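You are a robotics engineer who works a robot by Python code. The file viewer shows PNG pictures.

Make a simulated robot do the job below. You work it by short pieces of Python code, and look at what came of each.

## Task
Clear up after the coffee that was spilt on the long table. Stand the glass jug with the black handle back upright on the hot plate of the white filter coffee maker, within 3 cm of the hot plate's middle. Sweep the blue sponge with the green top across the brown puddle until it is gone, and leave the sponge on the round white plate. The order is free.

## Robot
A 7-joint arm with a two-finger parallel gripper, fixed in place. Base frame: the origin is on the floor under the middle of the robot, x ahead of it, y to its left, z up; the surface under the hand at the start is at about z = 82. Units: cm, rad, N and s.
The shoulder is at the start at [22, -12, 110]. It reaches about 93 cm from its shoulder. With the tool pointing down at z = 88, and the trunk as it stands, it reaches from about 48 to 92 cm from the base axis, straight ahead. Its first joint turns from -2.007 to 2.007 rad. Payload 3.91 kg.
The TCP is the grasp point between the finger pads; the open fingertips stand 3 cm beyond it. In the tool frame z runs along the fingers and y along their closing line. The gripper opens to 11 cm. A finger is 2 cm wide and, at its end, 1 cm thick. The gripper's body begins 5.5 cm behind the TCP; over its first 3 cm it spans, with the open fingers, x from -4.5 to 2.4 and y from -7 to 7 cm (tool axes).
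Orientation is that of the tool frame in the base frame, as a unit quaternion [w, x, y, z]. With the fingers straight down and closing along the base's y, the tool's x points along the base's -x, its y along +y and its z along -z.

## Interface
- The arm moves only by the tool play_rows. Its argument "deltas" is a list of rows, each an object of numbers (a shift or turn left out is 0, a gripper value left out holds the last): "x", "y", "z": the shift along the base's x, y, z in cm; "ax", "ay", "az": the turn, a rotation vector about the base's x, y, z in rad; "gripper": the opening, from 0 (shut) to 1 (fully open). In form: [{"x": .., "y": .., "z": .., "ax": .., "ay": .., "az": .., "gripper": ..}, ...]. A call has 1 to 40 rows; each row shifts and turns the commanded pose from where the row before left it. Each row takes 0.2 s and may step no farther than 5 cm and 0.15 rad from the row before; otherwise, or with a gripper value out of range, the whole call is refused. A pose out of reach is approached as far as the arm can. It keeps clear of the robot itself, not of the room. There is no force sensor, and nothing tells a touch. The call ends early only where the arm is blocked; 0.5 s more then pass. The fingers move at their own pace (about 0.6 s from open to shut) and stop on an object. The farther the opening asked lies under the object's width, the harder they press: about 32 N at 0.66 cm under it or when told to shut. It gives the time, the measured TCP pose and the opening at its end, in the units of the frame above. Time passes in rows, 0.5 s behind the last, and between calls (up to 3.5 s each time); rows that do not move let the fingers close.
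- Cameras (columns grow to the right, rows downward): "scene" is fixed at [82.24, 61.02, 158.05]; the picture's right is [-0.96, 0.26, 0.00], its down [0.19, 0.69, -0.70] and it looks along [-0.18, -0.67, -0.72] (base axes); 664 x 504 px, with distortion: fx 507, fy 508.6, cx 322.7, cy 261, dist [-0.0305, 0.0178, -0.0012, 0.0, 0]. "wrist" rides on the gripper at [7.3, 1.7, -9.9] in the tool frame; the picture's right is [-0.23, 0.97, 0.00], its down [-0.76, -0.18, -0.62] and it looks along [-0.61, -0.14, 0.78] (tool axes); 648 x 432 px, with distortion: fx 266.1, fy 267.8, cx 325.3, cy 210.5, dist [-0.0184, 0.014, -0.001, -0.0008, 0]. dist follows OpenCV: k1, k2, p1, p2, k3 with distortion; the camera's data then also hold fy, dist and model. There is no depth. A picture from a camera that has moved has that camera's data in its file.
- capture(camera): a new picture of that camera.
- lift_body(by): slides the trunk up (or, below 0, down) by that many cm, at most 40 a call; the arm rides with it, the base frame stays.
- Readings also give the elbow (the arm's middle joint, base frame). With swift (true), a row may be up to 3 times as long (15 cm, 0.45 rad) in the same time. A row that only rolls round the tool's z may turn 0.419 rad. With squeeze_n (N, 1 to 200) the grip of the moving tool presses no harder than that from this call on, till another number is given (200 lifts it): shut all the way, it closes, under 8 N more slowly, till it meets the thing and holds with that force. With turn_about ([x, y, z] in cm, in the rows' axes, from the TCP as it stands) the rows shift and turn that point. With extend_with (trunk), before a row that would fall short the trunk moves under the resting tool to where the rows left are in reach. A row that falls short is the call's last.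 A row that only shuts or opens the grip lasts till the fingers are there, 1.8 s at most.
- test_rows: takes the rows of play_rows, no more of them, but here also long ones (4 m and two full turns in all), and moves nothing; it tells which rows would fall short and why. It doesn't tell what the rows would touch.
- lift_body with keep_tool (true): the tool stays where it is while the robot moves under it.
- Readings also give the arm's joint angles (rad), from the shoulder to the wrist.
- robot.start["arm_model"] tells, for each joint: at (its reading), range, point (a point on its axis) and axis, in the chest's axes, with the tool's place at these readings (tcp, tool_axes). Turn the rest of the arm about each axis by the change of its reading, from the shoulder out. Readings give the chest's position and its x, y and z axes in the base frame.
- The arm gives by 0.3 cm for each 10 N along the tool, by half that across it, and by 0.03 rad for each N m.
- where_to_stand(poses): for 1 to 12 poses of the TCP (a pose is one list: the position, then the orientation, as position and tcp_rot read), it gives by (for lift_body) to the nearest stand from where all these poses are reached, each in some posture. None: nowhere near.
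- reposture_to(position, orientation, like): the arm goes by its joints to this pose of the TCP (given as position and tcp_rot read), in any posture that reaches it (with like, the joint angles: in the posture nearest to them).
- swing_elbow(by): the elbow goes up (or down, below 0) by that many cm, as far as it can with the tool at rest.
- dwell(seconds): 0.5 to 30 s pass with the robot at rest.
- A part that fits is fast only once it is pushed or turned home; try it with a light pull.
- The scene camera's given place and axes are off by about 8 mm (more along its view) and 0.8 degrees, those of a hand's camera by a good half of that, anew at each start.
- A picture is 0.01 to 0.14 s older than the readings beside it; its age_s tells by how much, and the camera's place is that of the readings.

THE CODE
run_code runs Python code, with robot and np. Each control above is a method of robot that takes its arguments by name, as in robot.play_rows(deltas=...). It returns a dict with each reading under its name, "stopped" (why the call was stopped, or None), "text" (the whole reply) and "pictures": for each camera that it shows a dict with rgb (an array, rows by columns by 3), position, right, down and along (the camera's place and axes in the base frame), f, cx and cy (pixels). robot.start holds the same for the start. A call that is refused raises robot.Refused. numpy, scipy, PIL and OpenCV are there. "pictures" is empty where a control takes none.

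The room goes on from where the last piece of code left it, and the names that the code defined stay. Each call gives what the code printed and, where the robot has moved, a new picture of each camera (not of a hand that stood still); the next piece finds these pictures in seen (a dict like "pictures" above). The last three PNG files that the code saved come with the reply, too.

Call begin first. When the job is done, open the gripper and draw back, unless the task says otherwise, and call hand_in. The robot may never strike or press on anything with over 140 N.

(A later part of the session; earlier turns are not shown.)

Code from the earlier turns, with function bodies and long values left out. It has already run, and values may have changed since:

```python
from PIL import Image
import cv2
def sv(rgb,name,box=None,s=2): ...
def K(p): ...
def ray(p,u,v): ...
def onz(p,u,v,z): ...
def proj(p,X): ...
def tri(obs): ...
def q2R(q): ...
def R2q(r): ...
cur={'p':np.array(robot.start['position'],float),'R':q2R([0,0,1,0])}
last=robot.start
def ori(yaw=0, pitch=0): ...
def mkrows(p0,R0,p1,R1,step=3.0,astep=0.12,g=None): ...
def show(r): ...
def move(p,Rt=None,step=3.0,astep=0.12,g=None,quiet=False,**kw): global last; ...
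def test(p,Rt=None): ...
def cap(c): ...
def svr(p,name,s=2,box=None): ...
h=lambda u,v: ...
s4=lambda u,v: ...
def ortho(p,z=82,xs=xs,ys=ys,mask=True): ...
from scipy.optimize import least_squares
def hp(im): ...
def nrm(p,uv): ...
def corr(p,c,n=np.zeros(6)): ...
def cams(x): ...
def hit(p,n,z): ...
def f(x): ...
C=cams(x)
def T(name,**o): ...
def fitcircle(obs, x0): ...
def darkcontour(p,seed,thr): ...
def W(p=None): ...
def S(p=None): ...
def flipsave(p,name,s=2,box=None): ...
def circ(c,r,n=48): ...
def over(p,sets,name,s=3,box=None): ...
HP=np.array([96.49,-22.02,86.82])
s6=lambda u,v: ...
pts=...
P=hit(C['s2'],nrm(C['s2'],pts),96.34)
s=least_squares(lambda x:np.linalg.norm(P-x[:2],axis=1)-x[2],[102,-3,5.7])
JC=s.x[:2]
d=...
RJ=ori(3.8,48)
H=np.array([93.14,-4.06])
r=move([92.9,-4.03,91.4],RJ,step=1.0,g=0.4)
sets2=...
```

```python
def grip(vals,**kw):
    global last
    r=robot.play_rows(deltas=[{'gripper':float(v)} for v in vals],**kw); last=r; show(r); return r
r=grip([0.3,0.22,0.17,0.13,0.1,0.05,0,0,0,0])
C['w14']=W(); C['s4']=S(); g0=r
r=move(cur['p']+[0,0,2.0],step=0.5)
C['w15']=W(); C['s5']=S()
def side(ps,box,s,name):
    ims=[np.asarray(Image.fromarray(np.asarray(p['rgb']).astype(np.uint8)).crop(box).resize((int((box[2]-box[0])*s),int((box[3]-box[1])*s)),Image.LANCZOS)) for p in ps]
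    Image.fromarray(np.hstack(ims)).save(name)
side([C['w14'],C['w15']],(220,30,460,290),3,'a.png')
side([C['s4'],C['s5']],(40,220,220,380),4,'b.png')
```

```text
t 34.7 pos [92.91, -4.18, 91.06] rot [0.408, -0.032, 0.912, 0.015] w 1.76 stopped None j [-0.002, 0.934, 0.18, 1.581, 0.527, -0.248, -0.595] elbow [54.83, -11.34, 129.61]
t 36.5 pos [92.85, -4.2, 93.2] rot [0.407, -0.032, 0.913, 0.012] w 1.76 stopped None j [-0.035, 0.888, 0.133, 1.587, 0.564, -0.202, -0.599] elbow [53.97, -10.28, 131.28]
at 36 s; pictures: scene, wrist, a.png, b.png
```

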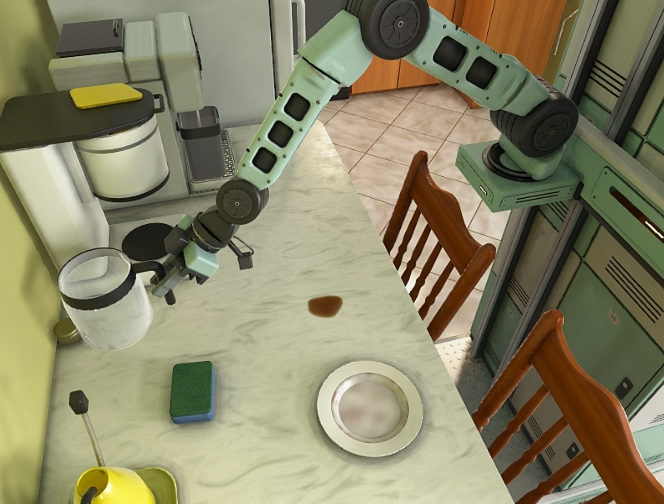

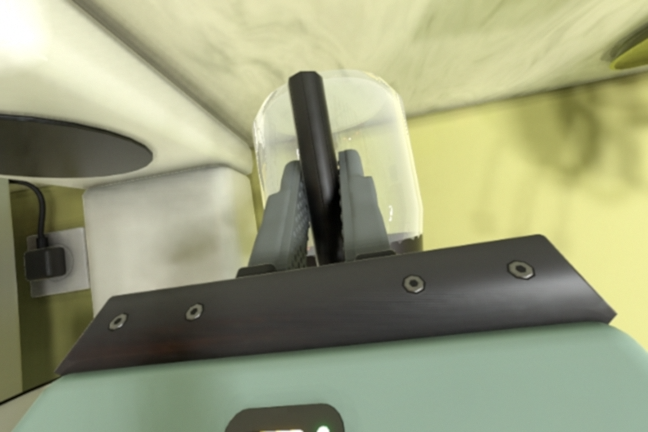

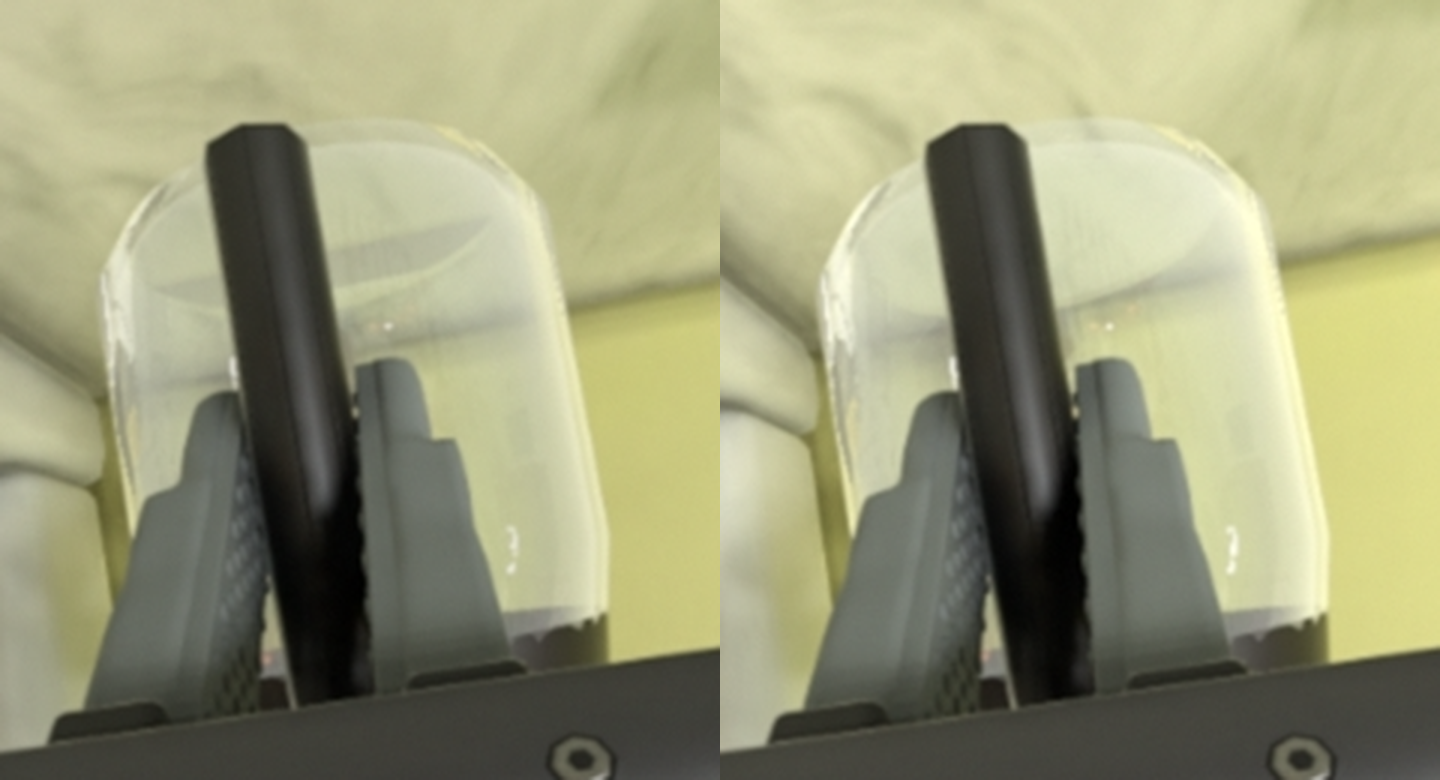

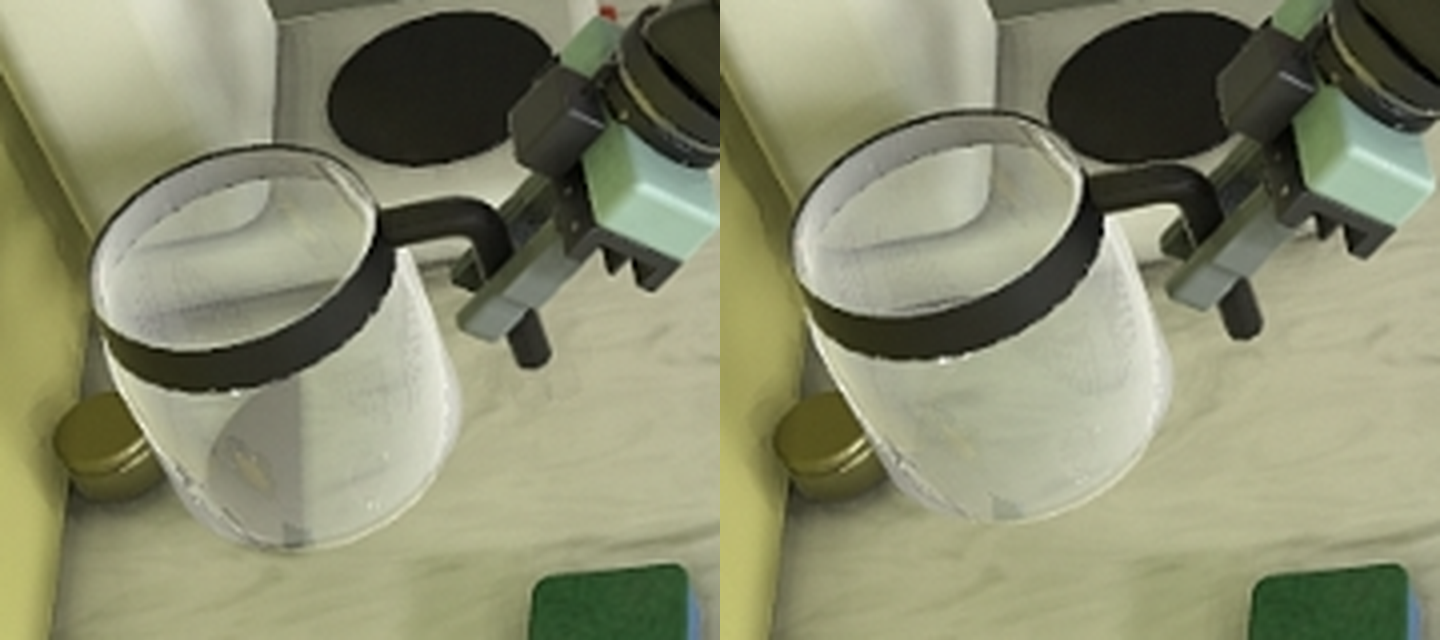

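```python
r=move([92.0,-4.0,96.9],step=0.8)
r=move([71,-5,96.9],ori(0,48),step=1.5)
r=move([71,-22.1,96.9],ori(0,48),step=1.5)
C['w16']=W(); C['s6']=S()
def jugmodel(r):
    # jug pose from grasp
    R0=q2R(g0['tcp_rot']);p0=np.array(g0['position']);R1=q2R(r['tcp_rot']);p1=np.array(r['position'])
    f=lambda P:(R1*R0.inv()).apply(P-p0)+p1
    return [f(circ([*JC,96.34],5.7)),f(circ([*JC,82.15],5.4)),f(circ([*JC,85],6.3))]
jm=jugmodel(r);print([j.mean(0) for j in jm])
over(C['s6'],jm,'a.png',4,(130,110,370,300))
over(C['w16'],jm+[circ(HP,5.85)],'b.png',3,(180,30,480,290))
```

```text
t 37.8 pos [91.91, -4.1, 96.95] rot [0.407, -0.032, 0.913, 0.012] w 1.76 stopped None j [-0.066, 0.799, 0.087, 1.634, 0.593, -0.157, -0.597] elbow [51.91, -9.54, 133.93]
t 41.6 pos [70.97, -5.34, 96.82] rot [0.409, 0.0, 0.913, 0.002] w 1.76 stopped None j [0.127, 0.511, 0.374, 2.375, 0.466, -0.63, -0.386] elbow [44.1, -13.49, 141.47]
t 44.5 pos [70.87, -22.09, 96.9] rot [0.408, 0.0, 0.913, 0.002] w 1.76 stopped None j [0.66, 0.529, 0.426, 2.351, -0.141, -0.501, -0.22] elbow [40.21, -24.48, 141.28]
[array([ 80.97, -22.03, 102.17]), array([ 80.96, -22.  ,  87.98]), array([ 80.96, -22.  ,  90.83])]
at 45 s; pictures: scene, wrist, a.png, b.png
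```

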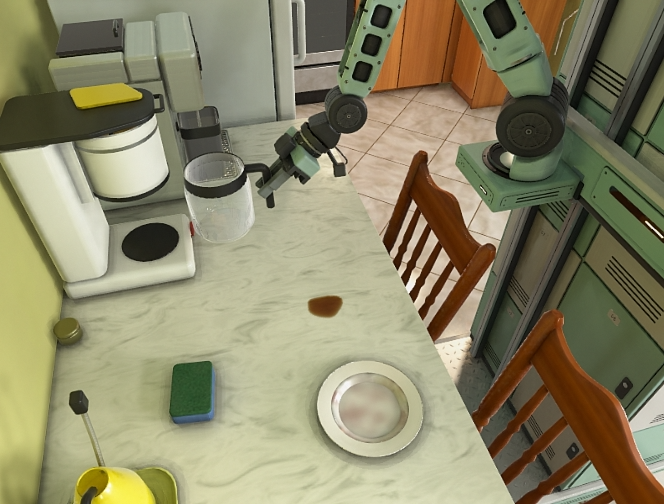

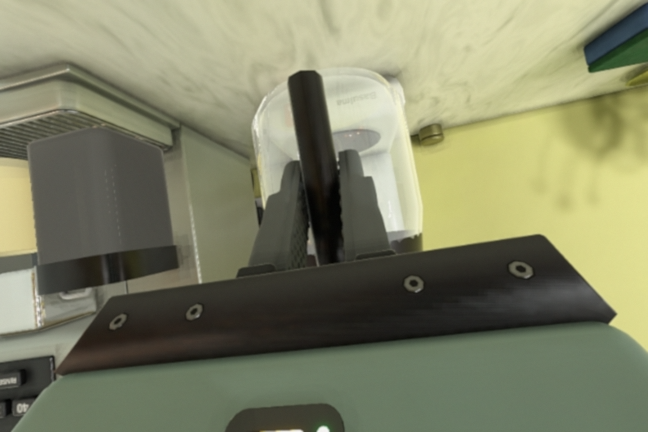

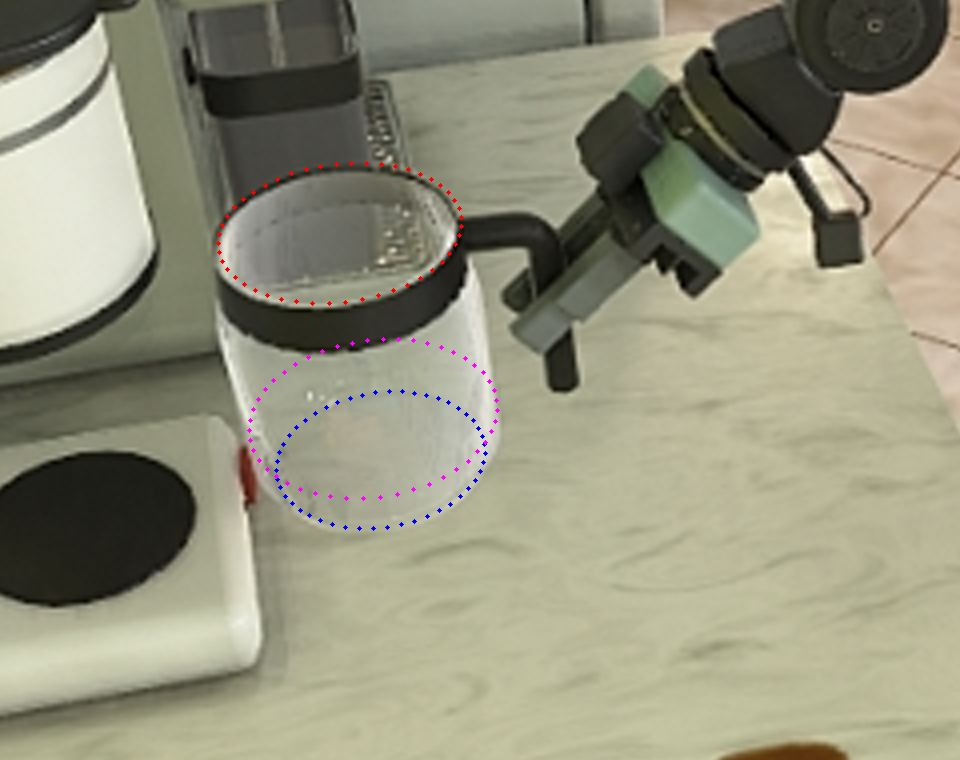

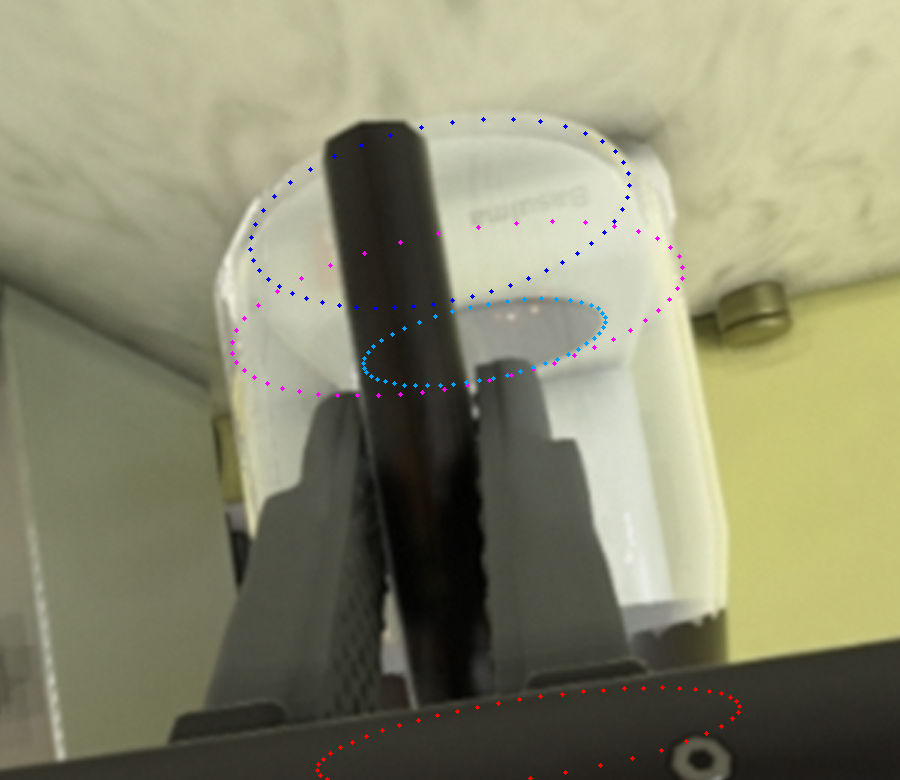

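```python
r=move([79,-22.05,96.8],step=0.8)
C['w17']=W(); C['s7']=S()
jm=jugmodel(r);print([j.mean(0) for j in jm])
over(C['s7'],jm+[circ(HP,5.85),circ([96.28,-21.84,102.86],7.0)],'a.png',4,(70,110,310,300))
over(C['w17'],jm+[circ(HP,5.85)],'b.png',3,(180,30,480,290))
```

```text
t 47.1 pos [79.05, -22.17, 96.93] rot [0.408, 0.0, 0.913, 0.001] w 1.76 stopped None j [0.541, 0.632, 0.374, 2.089, -0.073, -0.36, -0.246] elbow [44.36, -23.82, 138.97]
[array([ 89.15, -22.11, 102.2 ]), array([ 89.14, -22.1 ,  88.01]), array([ 89.14, -22.1 ,  90.86])]
at 47 s; pictures: scene, wrist, a.png, b.png
```

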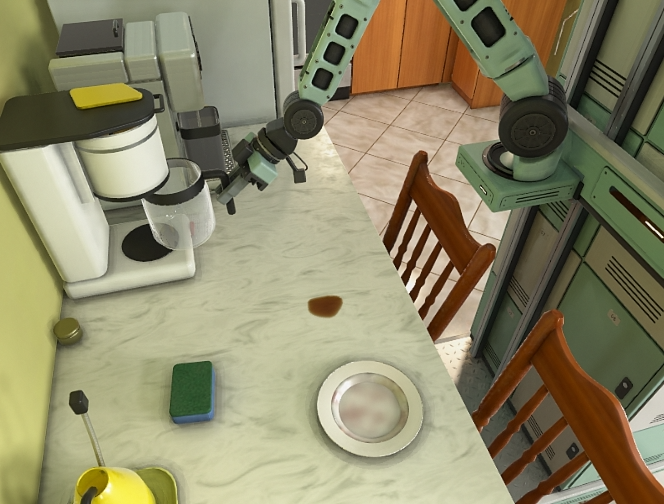

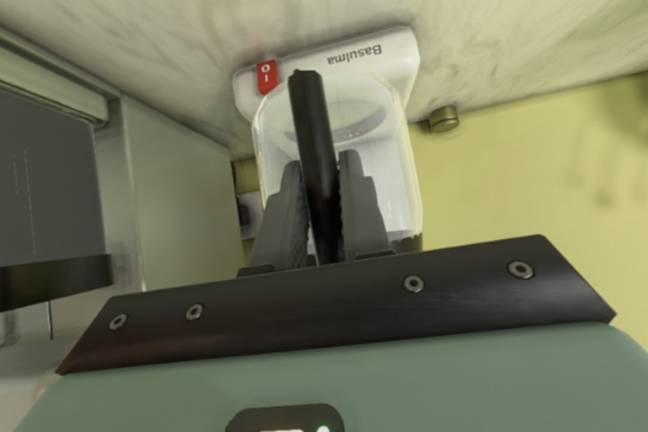

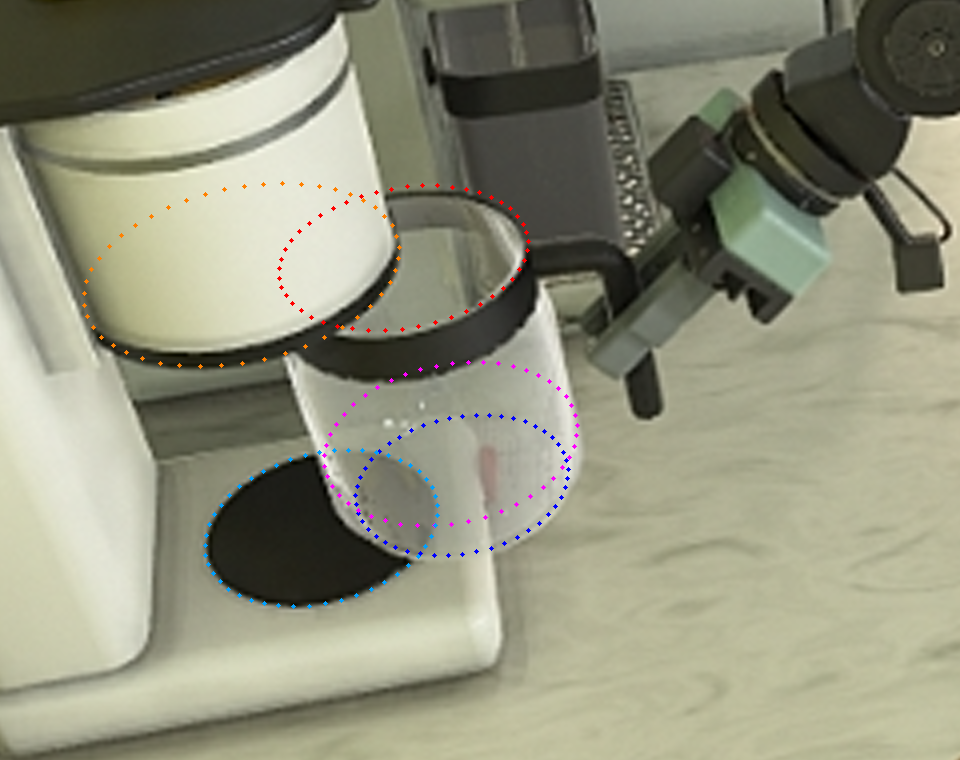

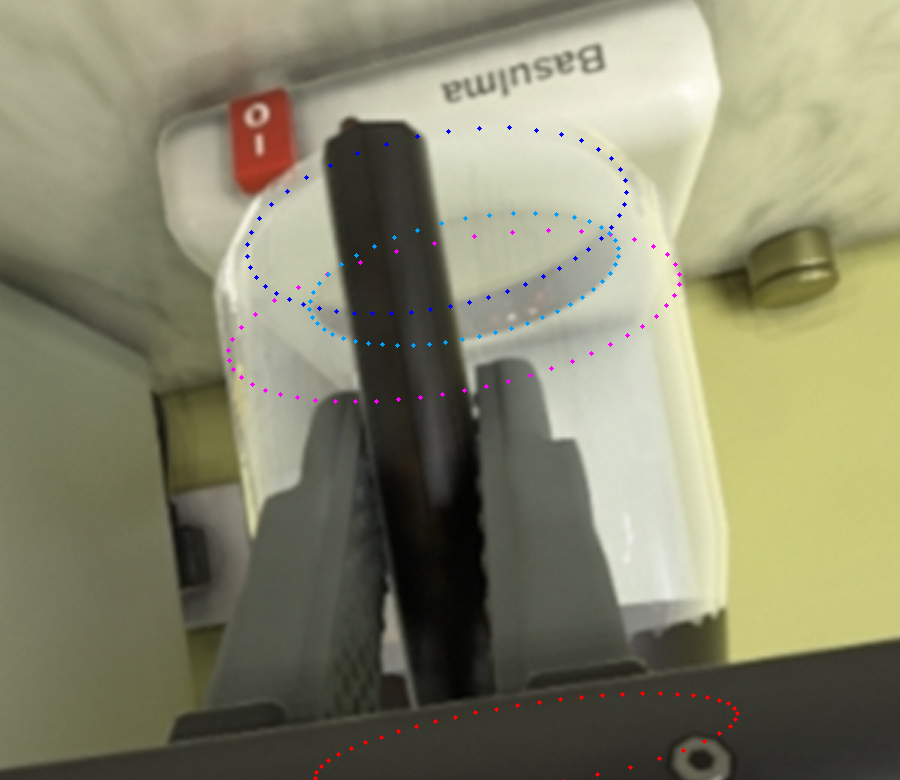

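```python
r=move([86.3,-22.0,96.8],step=0.8)
print([j.mean(0) for j in jugmodel(r)])
C['s8']=S();C['w18']=W()
r=move([86.3,-22.0,95.85],step=0.25)
C['w19']=W(); C['s9']=S()
jm=jugmodel(r);print([j.mean(0) for j in jm])
side([C['s8'],C['s9']],(80,130,260,290),4,'a.png')
side([C['w18'],C['w19']],(220,30,460,290),3,'b.png')
```

```text
t 49.5 pos [86.33, -22.01, 96.69] rot [0.408, 0.002, 0.913, 0.0] w 1.76 stopped None j [0.436, 0.737, 0.314, 1.833, -0.03, -0.223, -0.258] elbow [48.29, -22.8, 135.87]
[array([ 96.43, -21.99, 101.96]), array([ 96.42, -21.99,  87.77]), array([ 96.42, -21.99,  90.62])]
t 50.6 pos [86.56, -22.06, 95.98] rot [0.414, 0.0, 0.91, 0.001] w 1.76 stopped None j [0.438, 0.756, 0.316, 1.836, -0.037, -0.257, -0.26] elbow [48.76, -23.05, 135.35]
[array([ 96.59, -22.  , 101.39]), array([ 96.77, -21.99,  87.2 ]), array([ 96.73, -21.99,  90.05])]
at 51 s; pictures: scene, wrist, a.png, b.png
```

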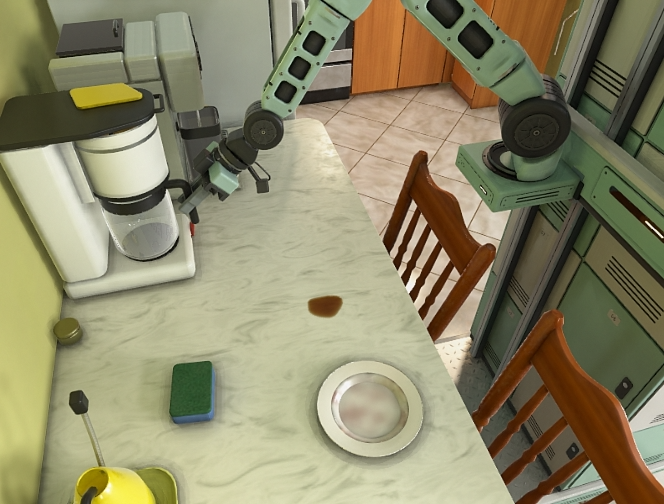

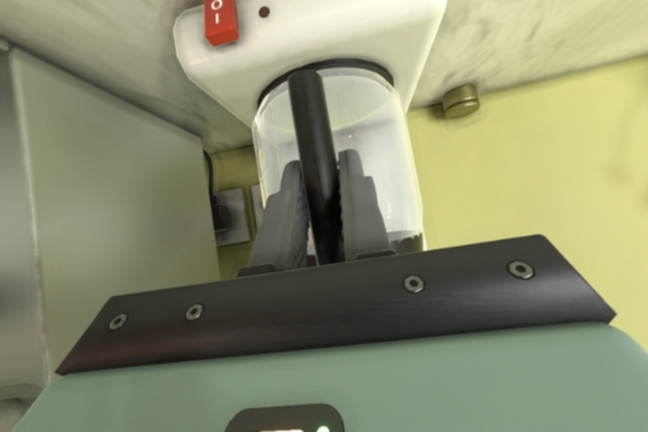

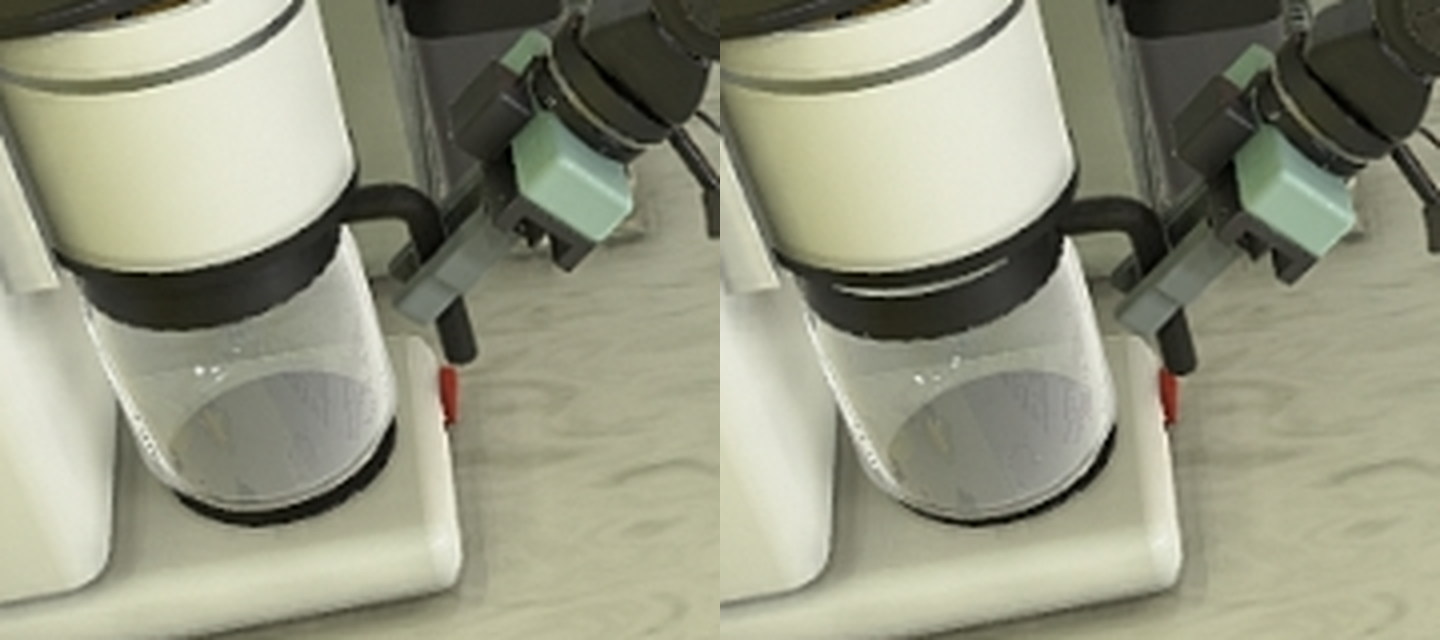

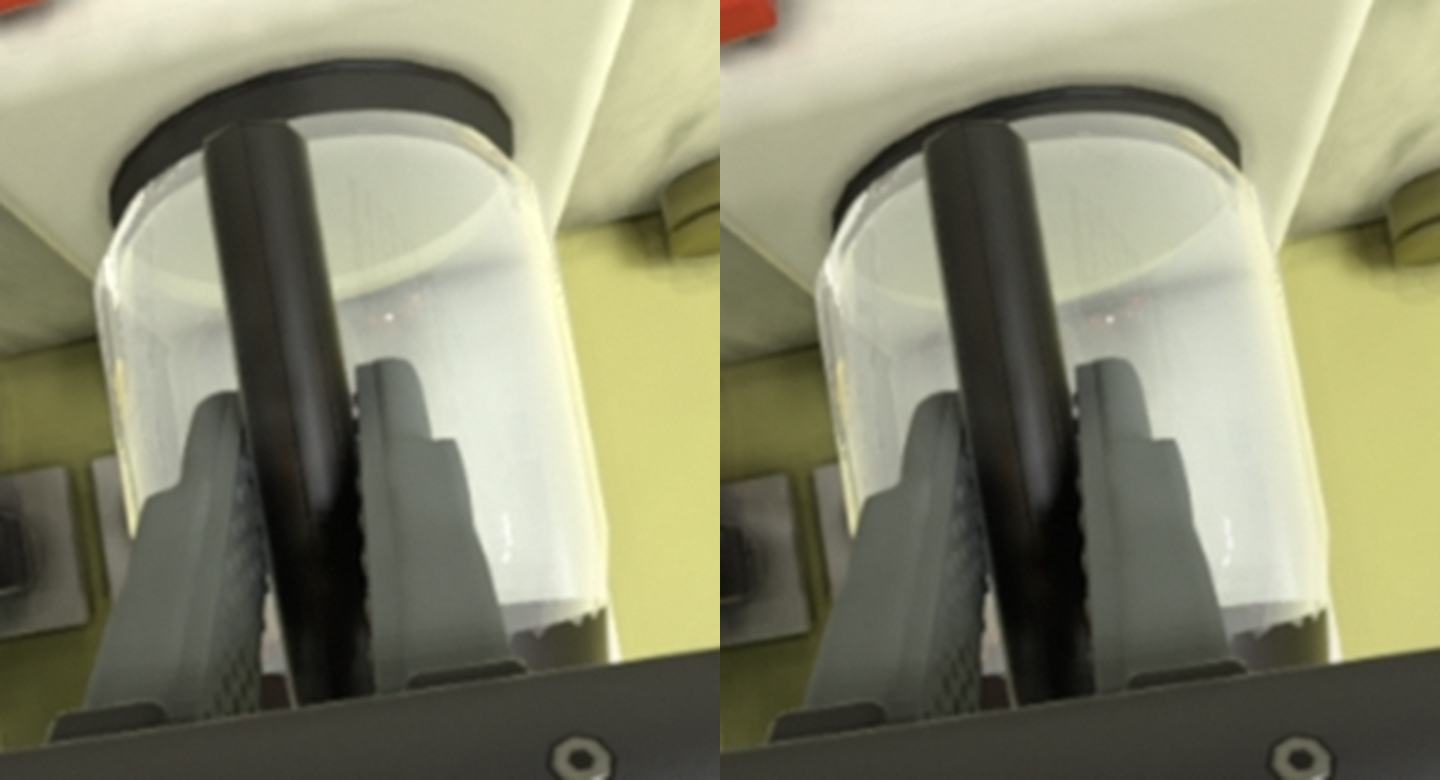

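```python
r=grip([0.12,0.16,0.2,0.25,0.3,0.35,0.4,0.4,0.4])
r=move([77,-22.0,96.5],step=1.0)
C['w20']=W(); C['s10']=S()
jm=[circ([HP[0],HP[1],101.1],5.7),circ([HP[0],HP[1],86.9],5.4),circ(HP,5.85)]
over(C['s10'],jm,'a.png',5,(80,130,260,290))
over(C['w20'],jm,'b.png',3,(180,30,480,290))
```

```text
t 53.2 pos [86.51, -22.01, 95.82] rot [0.407, 0.001, 0.914, 0.001] w 4.42 stopped None j [0.435, 0.759, 0.312, 1.824, -0.033, -0.232, -0.26] elbow [48.99, -23.14, 135.05]
t 55.7 pos [77.11, -21.91, 96.61] rot [0.407, 0.002, 0.914, 0.001] w 4.42 stopped None j [0.565, 0.614, 0.389, 2.154, -0.075, -0.398, -0.253] elbow [43.98, -24.01, 139.0]
at 56 s; pictures: scene, wrist, a.png, b.png
```

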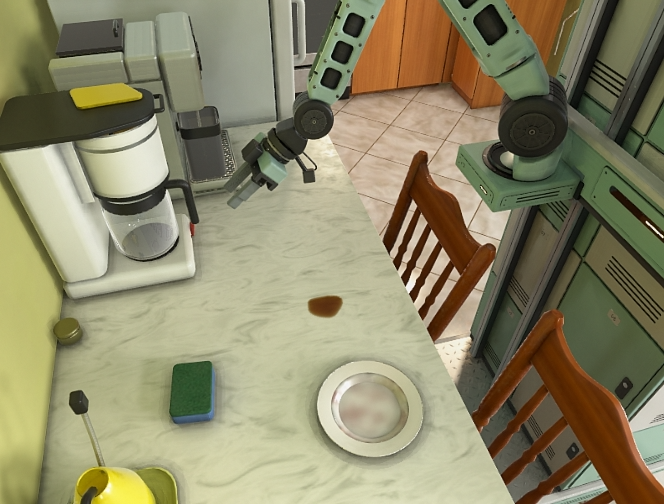

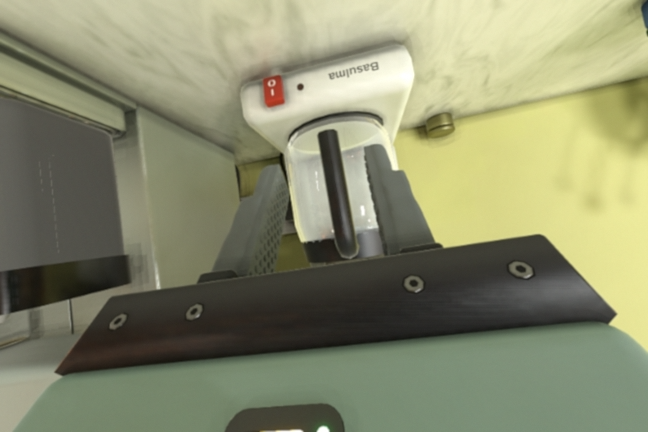

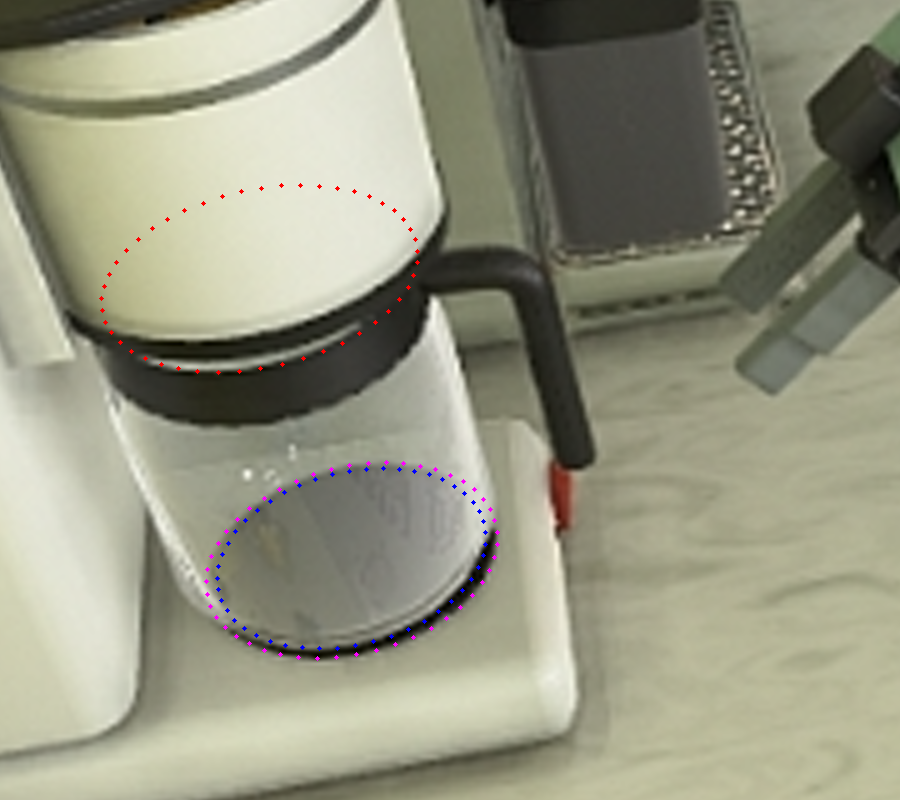

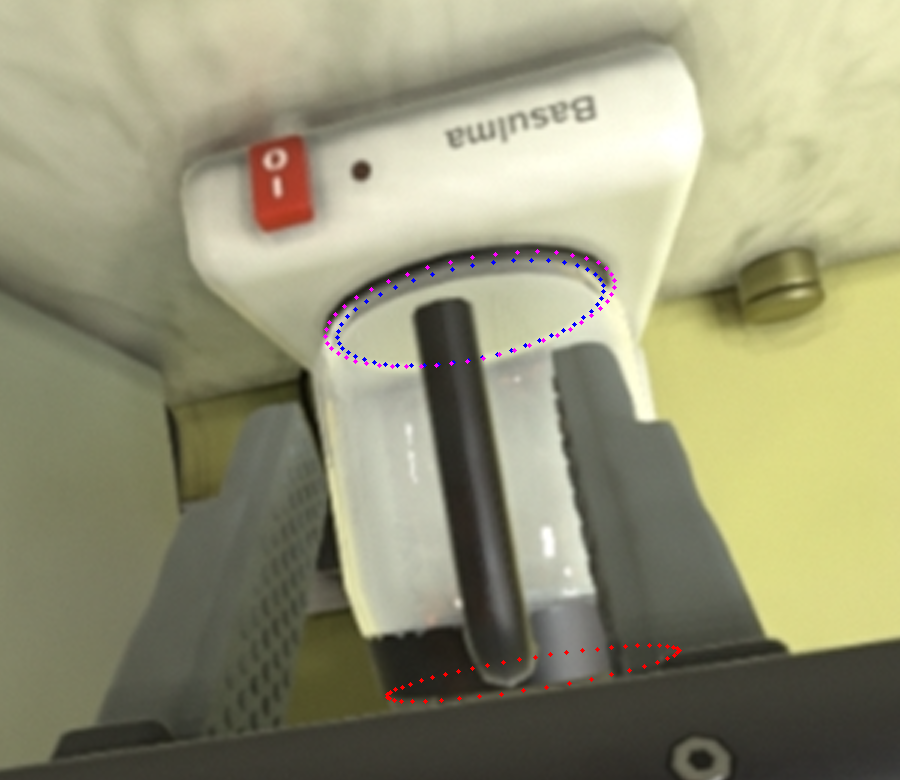

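```python
r=move([76,-10,100],ori(0,35),g=1.0)
r=move([85,13,98],ori(-6,25))
C['w21']=W(); C['s11']=S()
def greenmask(p):
    im=cv2.resize(np.asarray(p['rgb']).astype(np.uint8),None,fx=4,fy=4,interpolation=cv2.INTER_CUBIC)
    hsv=cv2.cvtColor(im,cv2.COLOR_RGB2HSV)
    return ((hsv[...,0]>45)&(hsv[...,0]<88)&(hsv[...,1]>100)&(hsv[...,2]<150)).astype(np.uint8)
def topfit(p,seed,z):
    m=greenmask(p);m=cv2.morphologyEx(m,cv2.MORPH_CLOSE,np.ones((5,5)))
    u,v=proj(p,seed)[0];n,l=cv2.connectedComponents(m);mm=(l==l[int(v*4),int(u*4)]).astype(np.uint8)
    c=(max(cv2.findContours(mm,cv2.RETR_EXTERNAL,cv2.CHAIN_APPROX_NONE)[0],key=len)[:,0]+.5)/4-.5
    P=hit(p,nrm(p,c),z).astype(np.float32)
    return cv2.minAreaRect(P)
for z in (84.9,85.2,85.5):
  for k in ('s0','w2','w4','w21'):
    rr=topfit(C[k],[91.5,13.5,85.2],z);print(z,k,np.array([*rr[0],*rr[1],rr[2]]))
```

```text
t 58.0 pos [76.13, -10.16, 100.36] rot [0.302, -0.001, 0.953, 0.0] w 11.01 stopped None j [-0.091, 0.449, -0.058, 2.087, 0.347, -0.01, -0.302] elbow [42.06, -10.24, 142.76]
t 60.9 pos [85.06, 12.91, 98.0] rot [0.217, 0.049, 0.975, -0.012] w 11.01 stopped None j [-0.813, 0.909, -0.639, 1.381, 0.452, 0.613, 0.253] elbow [45.54, 9.48, 130.98]
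84.9 s0 [91.34 13.18  9.73  6.44 82.38]
84.9 w2 [91.33 13.35  9.77  6.74 82.93]
84.9 w4 [91.36 13.33  9.75  7.04 82.62]
84.9 w21 [91.3  13.09  9.56  6.85 82.62]
85.2 s0 [91.3  13.38  9.69  6.41 82.38]
85.2 w2 [91.06 13.15  9.67  6.67 82.93]
85.2 w4 [90.94 13.16  9.6   6.93 82.62]
85.2 w21 [91.04 13.13  9.41  6.74 82.62]
85.5 s0 [91.26 13.57  9.65  6.39 82.38]
85.5 w2 [90.8  12.95  9.57  6.6  82.93]
85.5 w4 [90.52 12.98  9.45  6.82 82.62]
85.5 w21 [90.77 13.17  9.26  6.64 82.62]
at 61 s; pictures: scene, wrist
```

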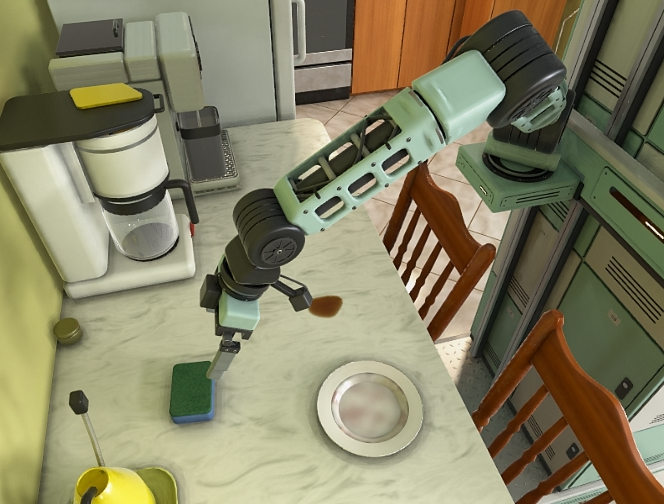

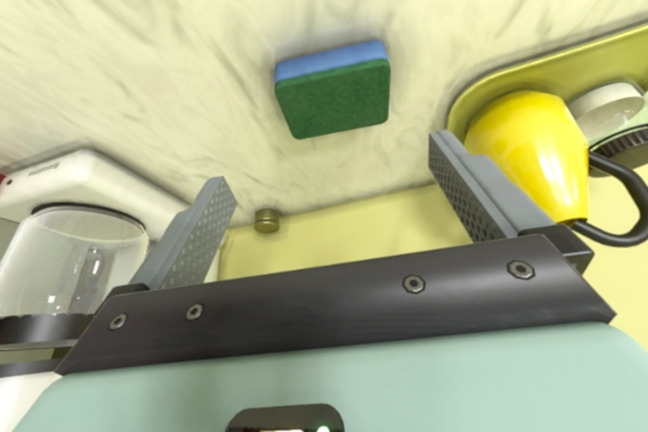

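```python
RS=ori(-7.4,20)
SC=np.array([91.25,13.2])
fw=np.array([np.cos(np.radians(-7.4)),np.sin(np.radians(-7.4))])
G=np.array([*(SC-0.65*fw),86.2])
r=move(G+[0,0,4.0],RS,step=1.5)
C['w22']=W(); C['s12']=S()
rr=topfit(C['w22'],[91.3,13.2,85.2],85.2);print(np.array([*rr[0],*rr[1],rr[2]]))
def fingerfoot(r,z):
    Rt=q2R(r['tcp_rot']);p=np.array(r['position']);w=r['grip_width']/2
    P=np.array([p+Rt.apply([a,s*b,3]) for s in(-1,1) for b in (w,w+1) for a in np.linspace(-1,1,5)])
    if z is not None: P[:,2]=z
    return P
over(C['w22'],[fingerfoot(r,None),fingerfoot(r,85.25),fingerfoot(r,82.15)],'a.png',3,(170,40,500,280))
```

```text
t 62.7 pos [90.63, 13.12, 90.32] rot [0.173, 0.065, 0.983, -0.012] w 11.01 stopped None j [-0.651, 1.173, -0.576, 1.002, 0.476, 0.775, 0.314] elbow [52.16, 8.41, 121.52]
[91.14 13.15  9.49  6.79 82.51]
at 63 s; pictures: scene, wrist, a.png
```

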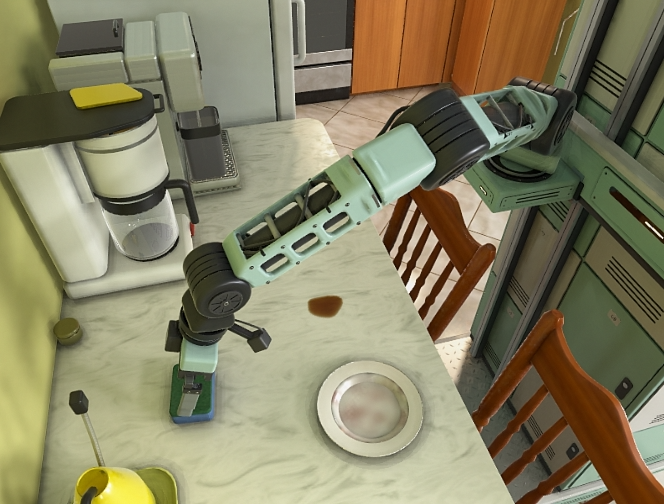

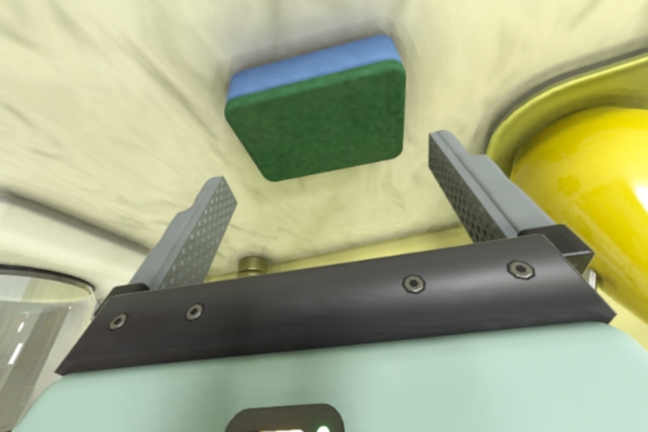

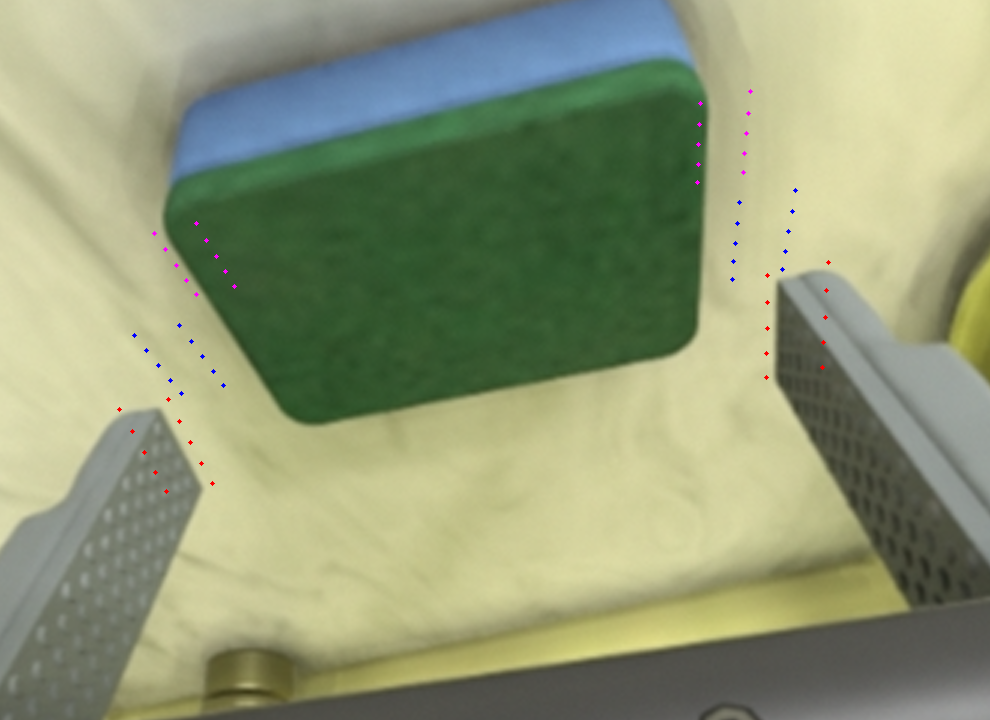

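```python
r=move(G+[0,0,-0.1],RS,step=0.8)
C['w23']=W(); C['s13']=S()
rr=topfit(C['w23'],[91.3,13.2,85.2],85.2);print(np.array([*rr[0],*rr[1],rr[2]]))
r=grip([0.95,0.9,0.86,0.83,0.8,0.75,0.7,0.7,0.7])
g1=r
C['w24']=W(); C['s14']=S()
side([C['w23'],C['w24']],(170,40,500,280),2,'a.png')
side([C['s13'],C['s14']],(140,310,260,440),5,'b.png')
```

```text
t 64.3 pos [90.53, 13.15, 86.37] rot [0.173, 0.064, 0.983, -0.011] w 11.01 stopped None j [-0.642, 1.23, -0.555, 0.997, 0.485, 0.719, 0.318] elbow [52.79, 8.57, 119.95]
[91.03 13.27  9.52  6.98 82.69]
t 68.3 pos [90.57, 13.18, 86.35] rot [0.174, 0.064, 0.983, -0.012] w 8.15 stopped None j [-0.642, 1.232, -0.557, 0.993, 0.483, 0.721, 0.321] elbow [53.01, 8.19, 119.63]
at 68 s; pictures: scene, wrist, a.png, b.png
```

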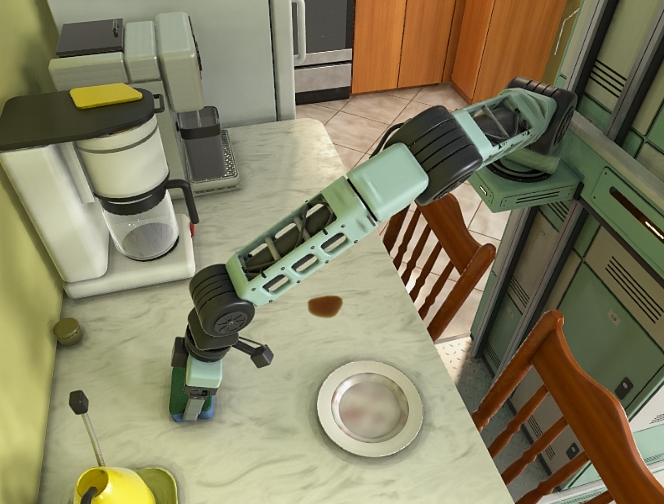

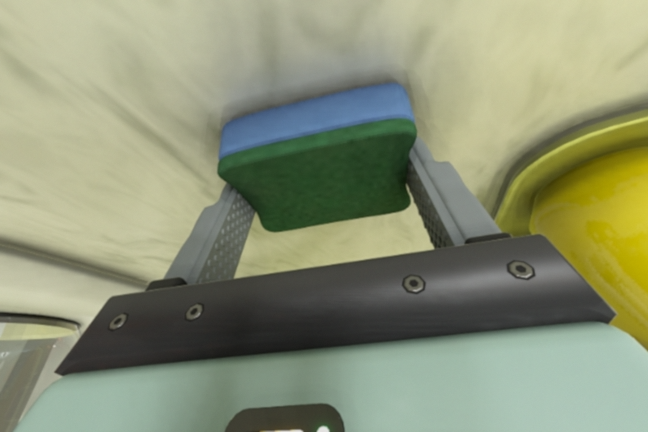

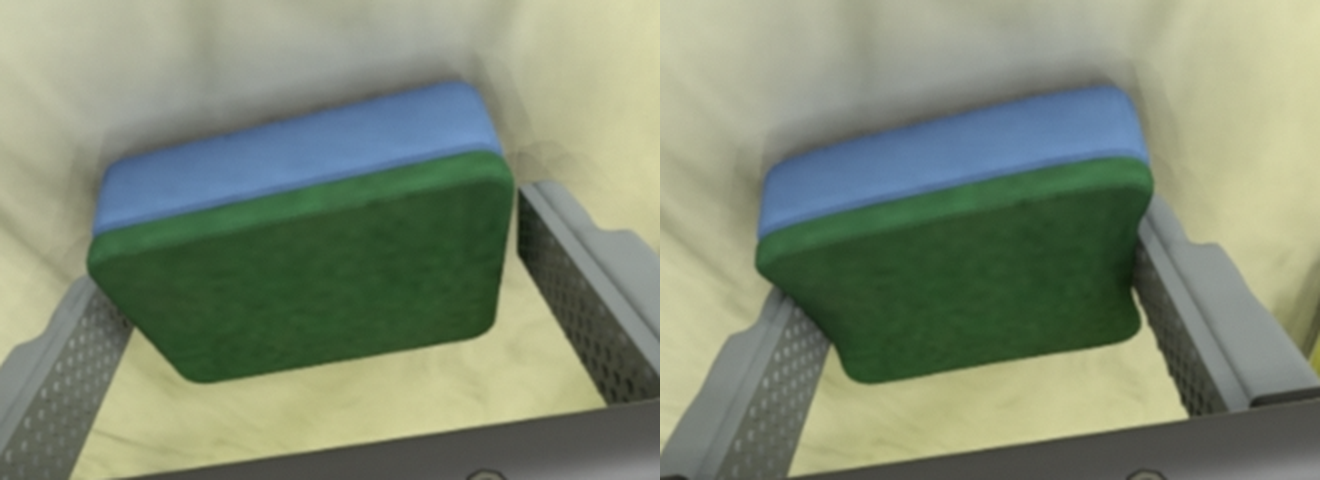

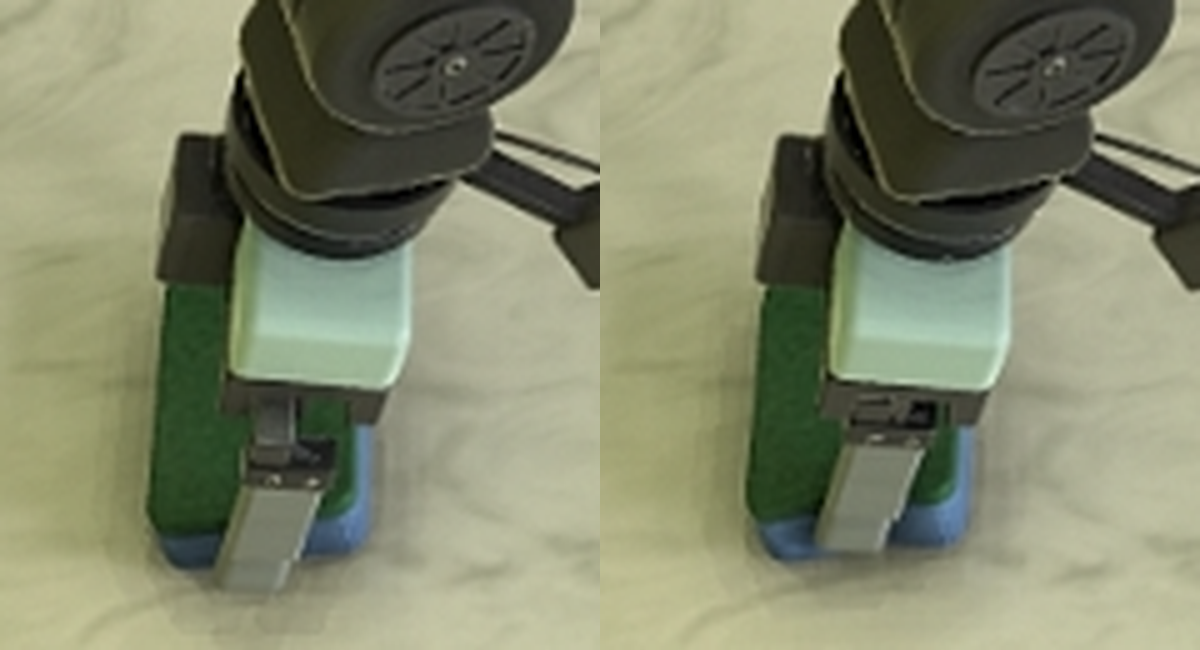

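```python
r=move(cur['p']+[0,0,5],step=1.0)
RW=ori(0,20)
r=move([74,0.2,91],RW,step=2)
C['w25']=W(); C['s15']=S()
def puddle(p):
    im,_,_=ortho(p,82.15,np.arange(50,82,0.05),np.arange(-14,14,0.05))
    hsv=cv2.cvtColor(im,cv2.COLOR_RGB2HSV)
    m=(hsv[...,0]<24)&(hsv[...,1]>110)
    yy,xx=np.nonzero(m)
    if len(xx): print('area',m.sum()*0.0025,'x',50+xx.min()*.05,50+xx.max()*.05,'y',-14+yy.min()*.05,-14+yy.max()*.05)
    return im
Image.fromarray(np.hstack([puddle(C['s14']),puddle(C['w8'])])).save('a.png')
```

```text
t 70.1 pos [90.7, 13.33, 91.02] rot [0.173, 0.063, 0.983, -0.011] w 7.69 stopped None j [-0.648, 1.161, -0.567, 0.998, 0.459, 0.787, 0.323] elbow [52.15, 8.2, 122.36]
t 73.1 pos [73.84, 0.14, 91.12] rot [0.177, 0.0, 0.984, 0.001] w 7.62 stopped None j [-0.508, 0.681, -0.312, 1.965, 0.49, 0.199, -0.173] elbow [45.92, -0.01, 137.35]
area 27.6275 x 61.65 68.4 y -2.5 2.650000000000002
area 28.0125 x 61.65 68.45 y -2.5 2.75
at 73 s; pictures: scene, wrist, a.png
```

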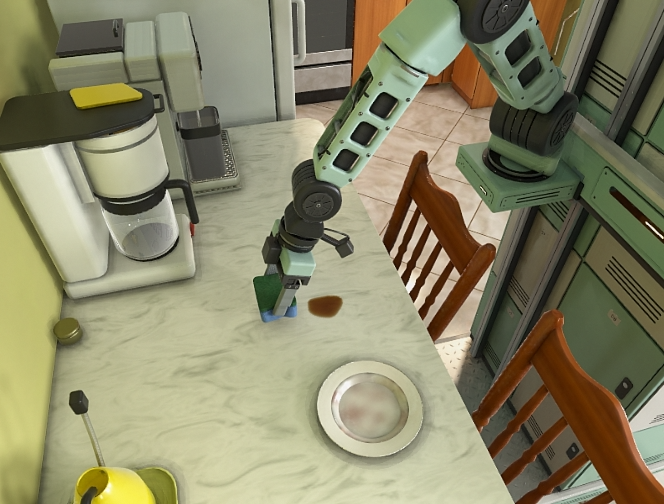

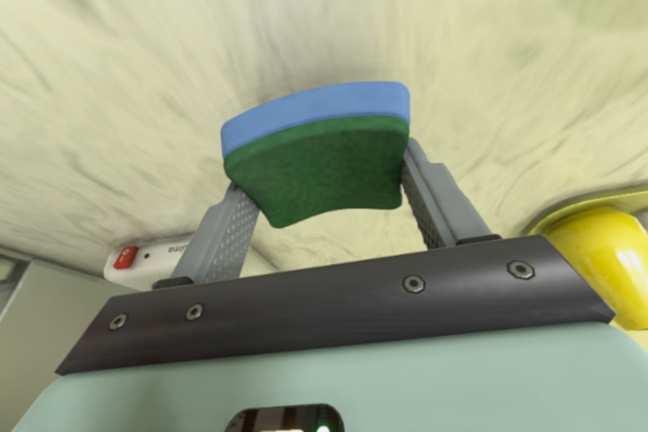

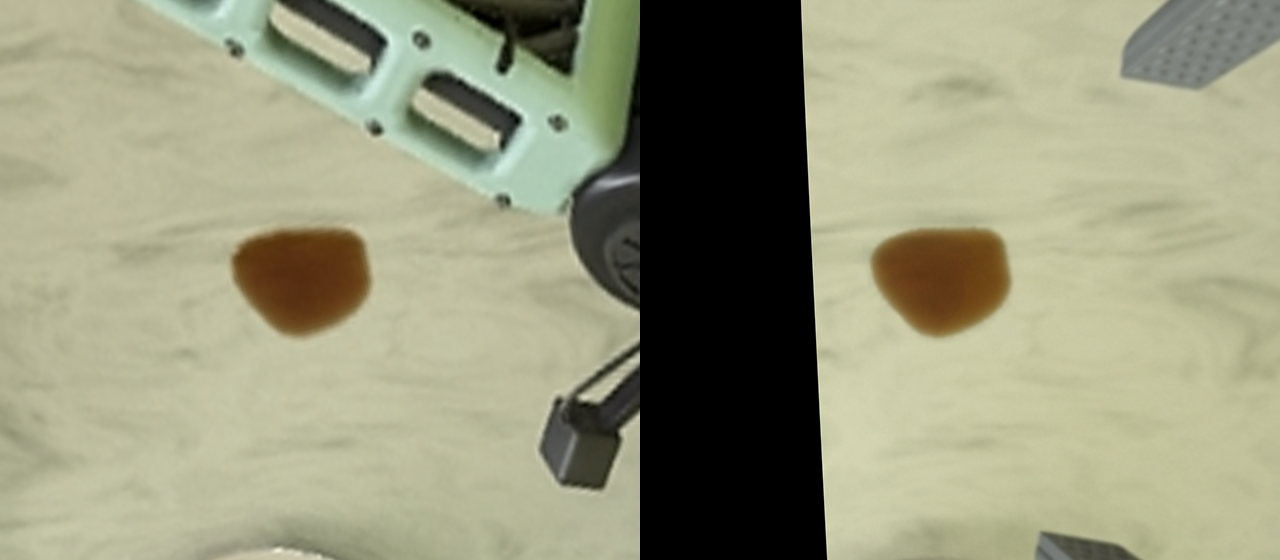

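```python
r=move([74,0.2,86.2],RW,step=0.6)
C['w26']=W(); C['s16']=S()
side([C['w25'],C['w26']],(170,40,500,280),2,'a.png')
side([C['s15'],C['s16']],(230,240,360,360),5,'b.png')
```

```text
t 75.1 pos [74.07, 0.02, 86.35] rot [0.174, -0.002, 0.985, 0.0] w 7.81 stopped None j [-0.428, 0.775, -0.211, 1.955, 0.504, 0.096, -0.197] elbow [49.15, -0.73, 134.84]
at 75 s; pictures: scene, wrist, a.png, b.png
```

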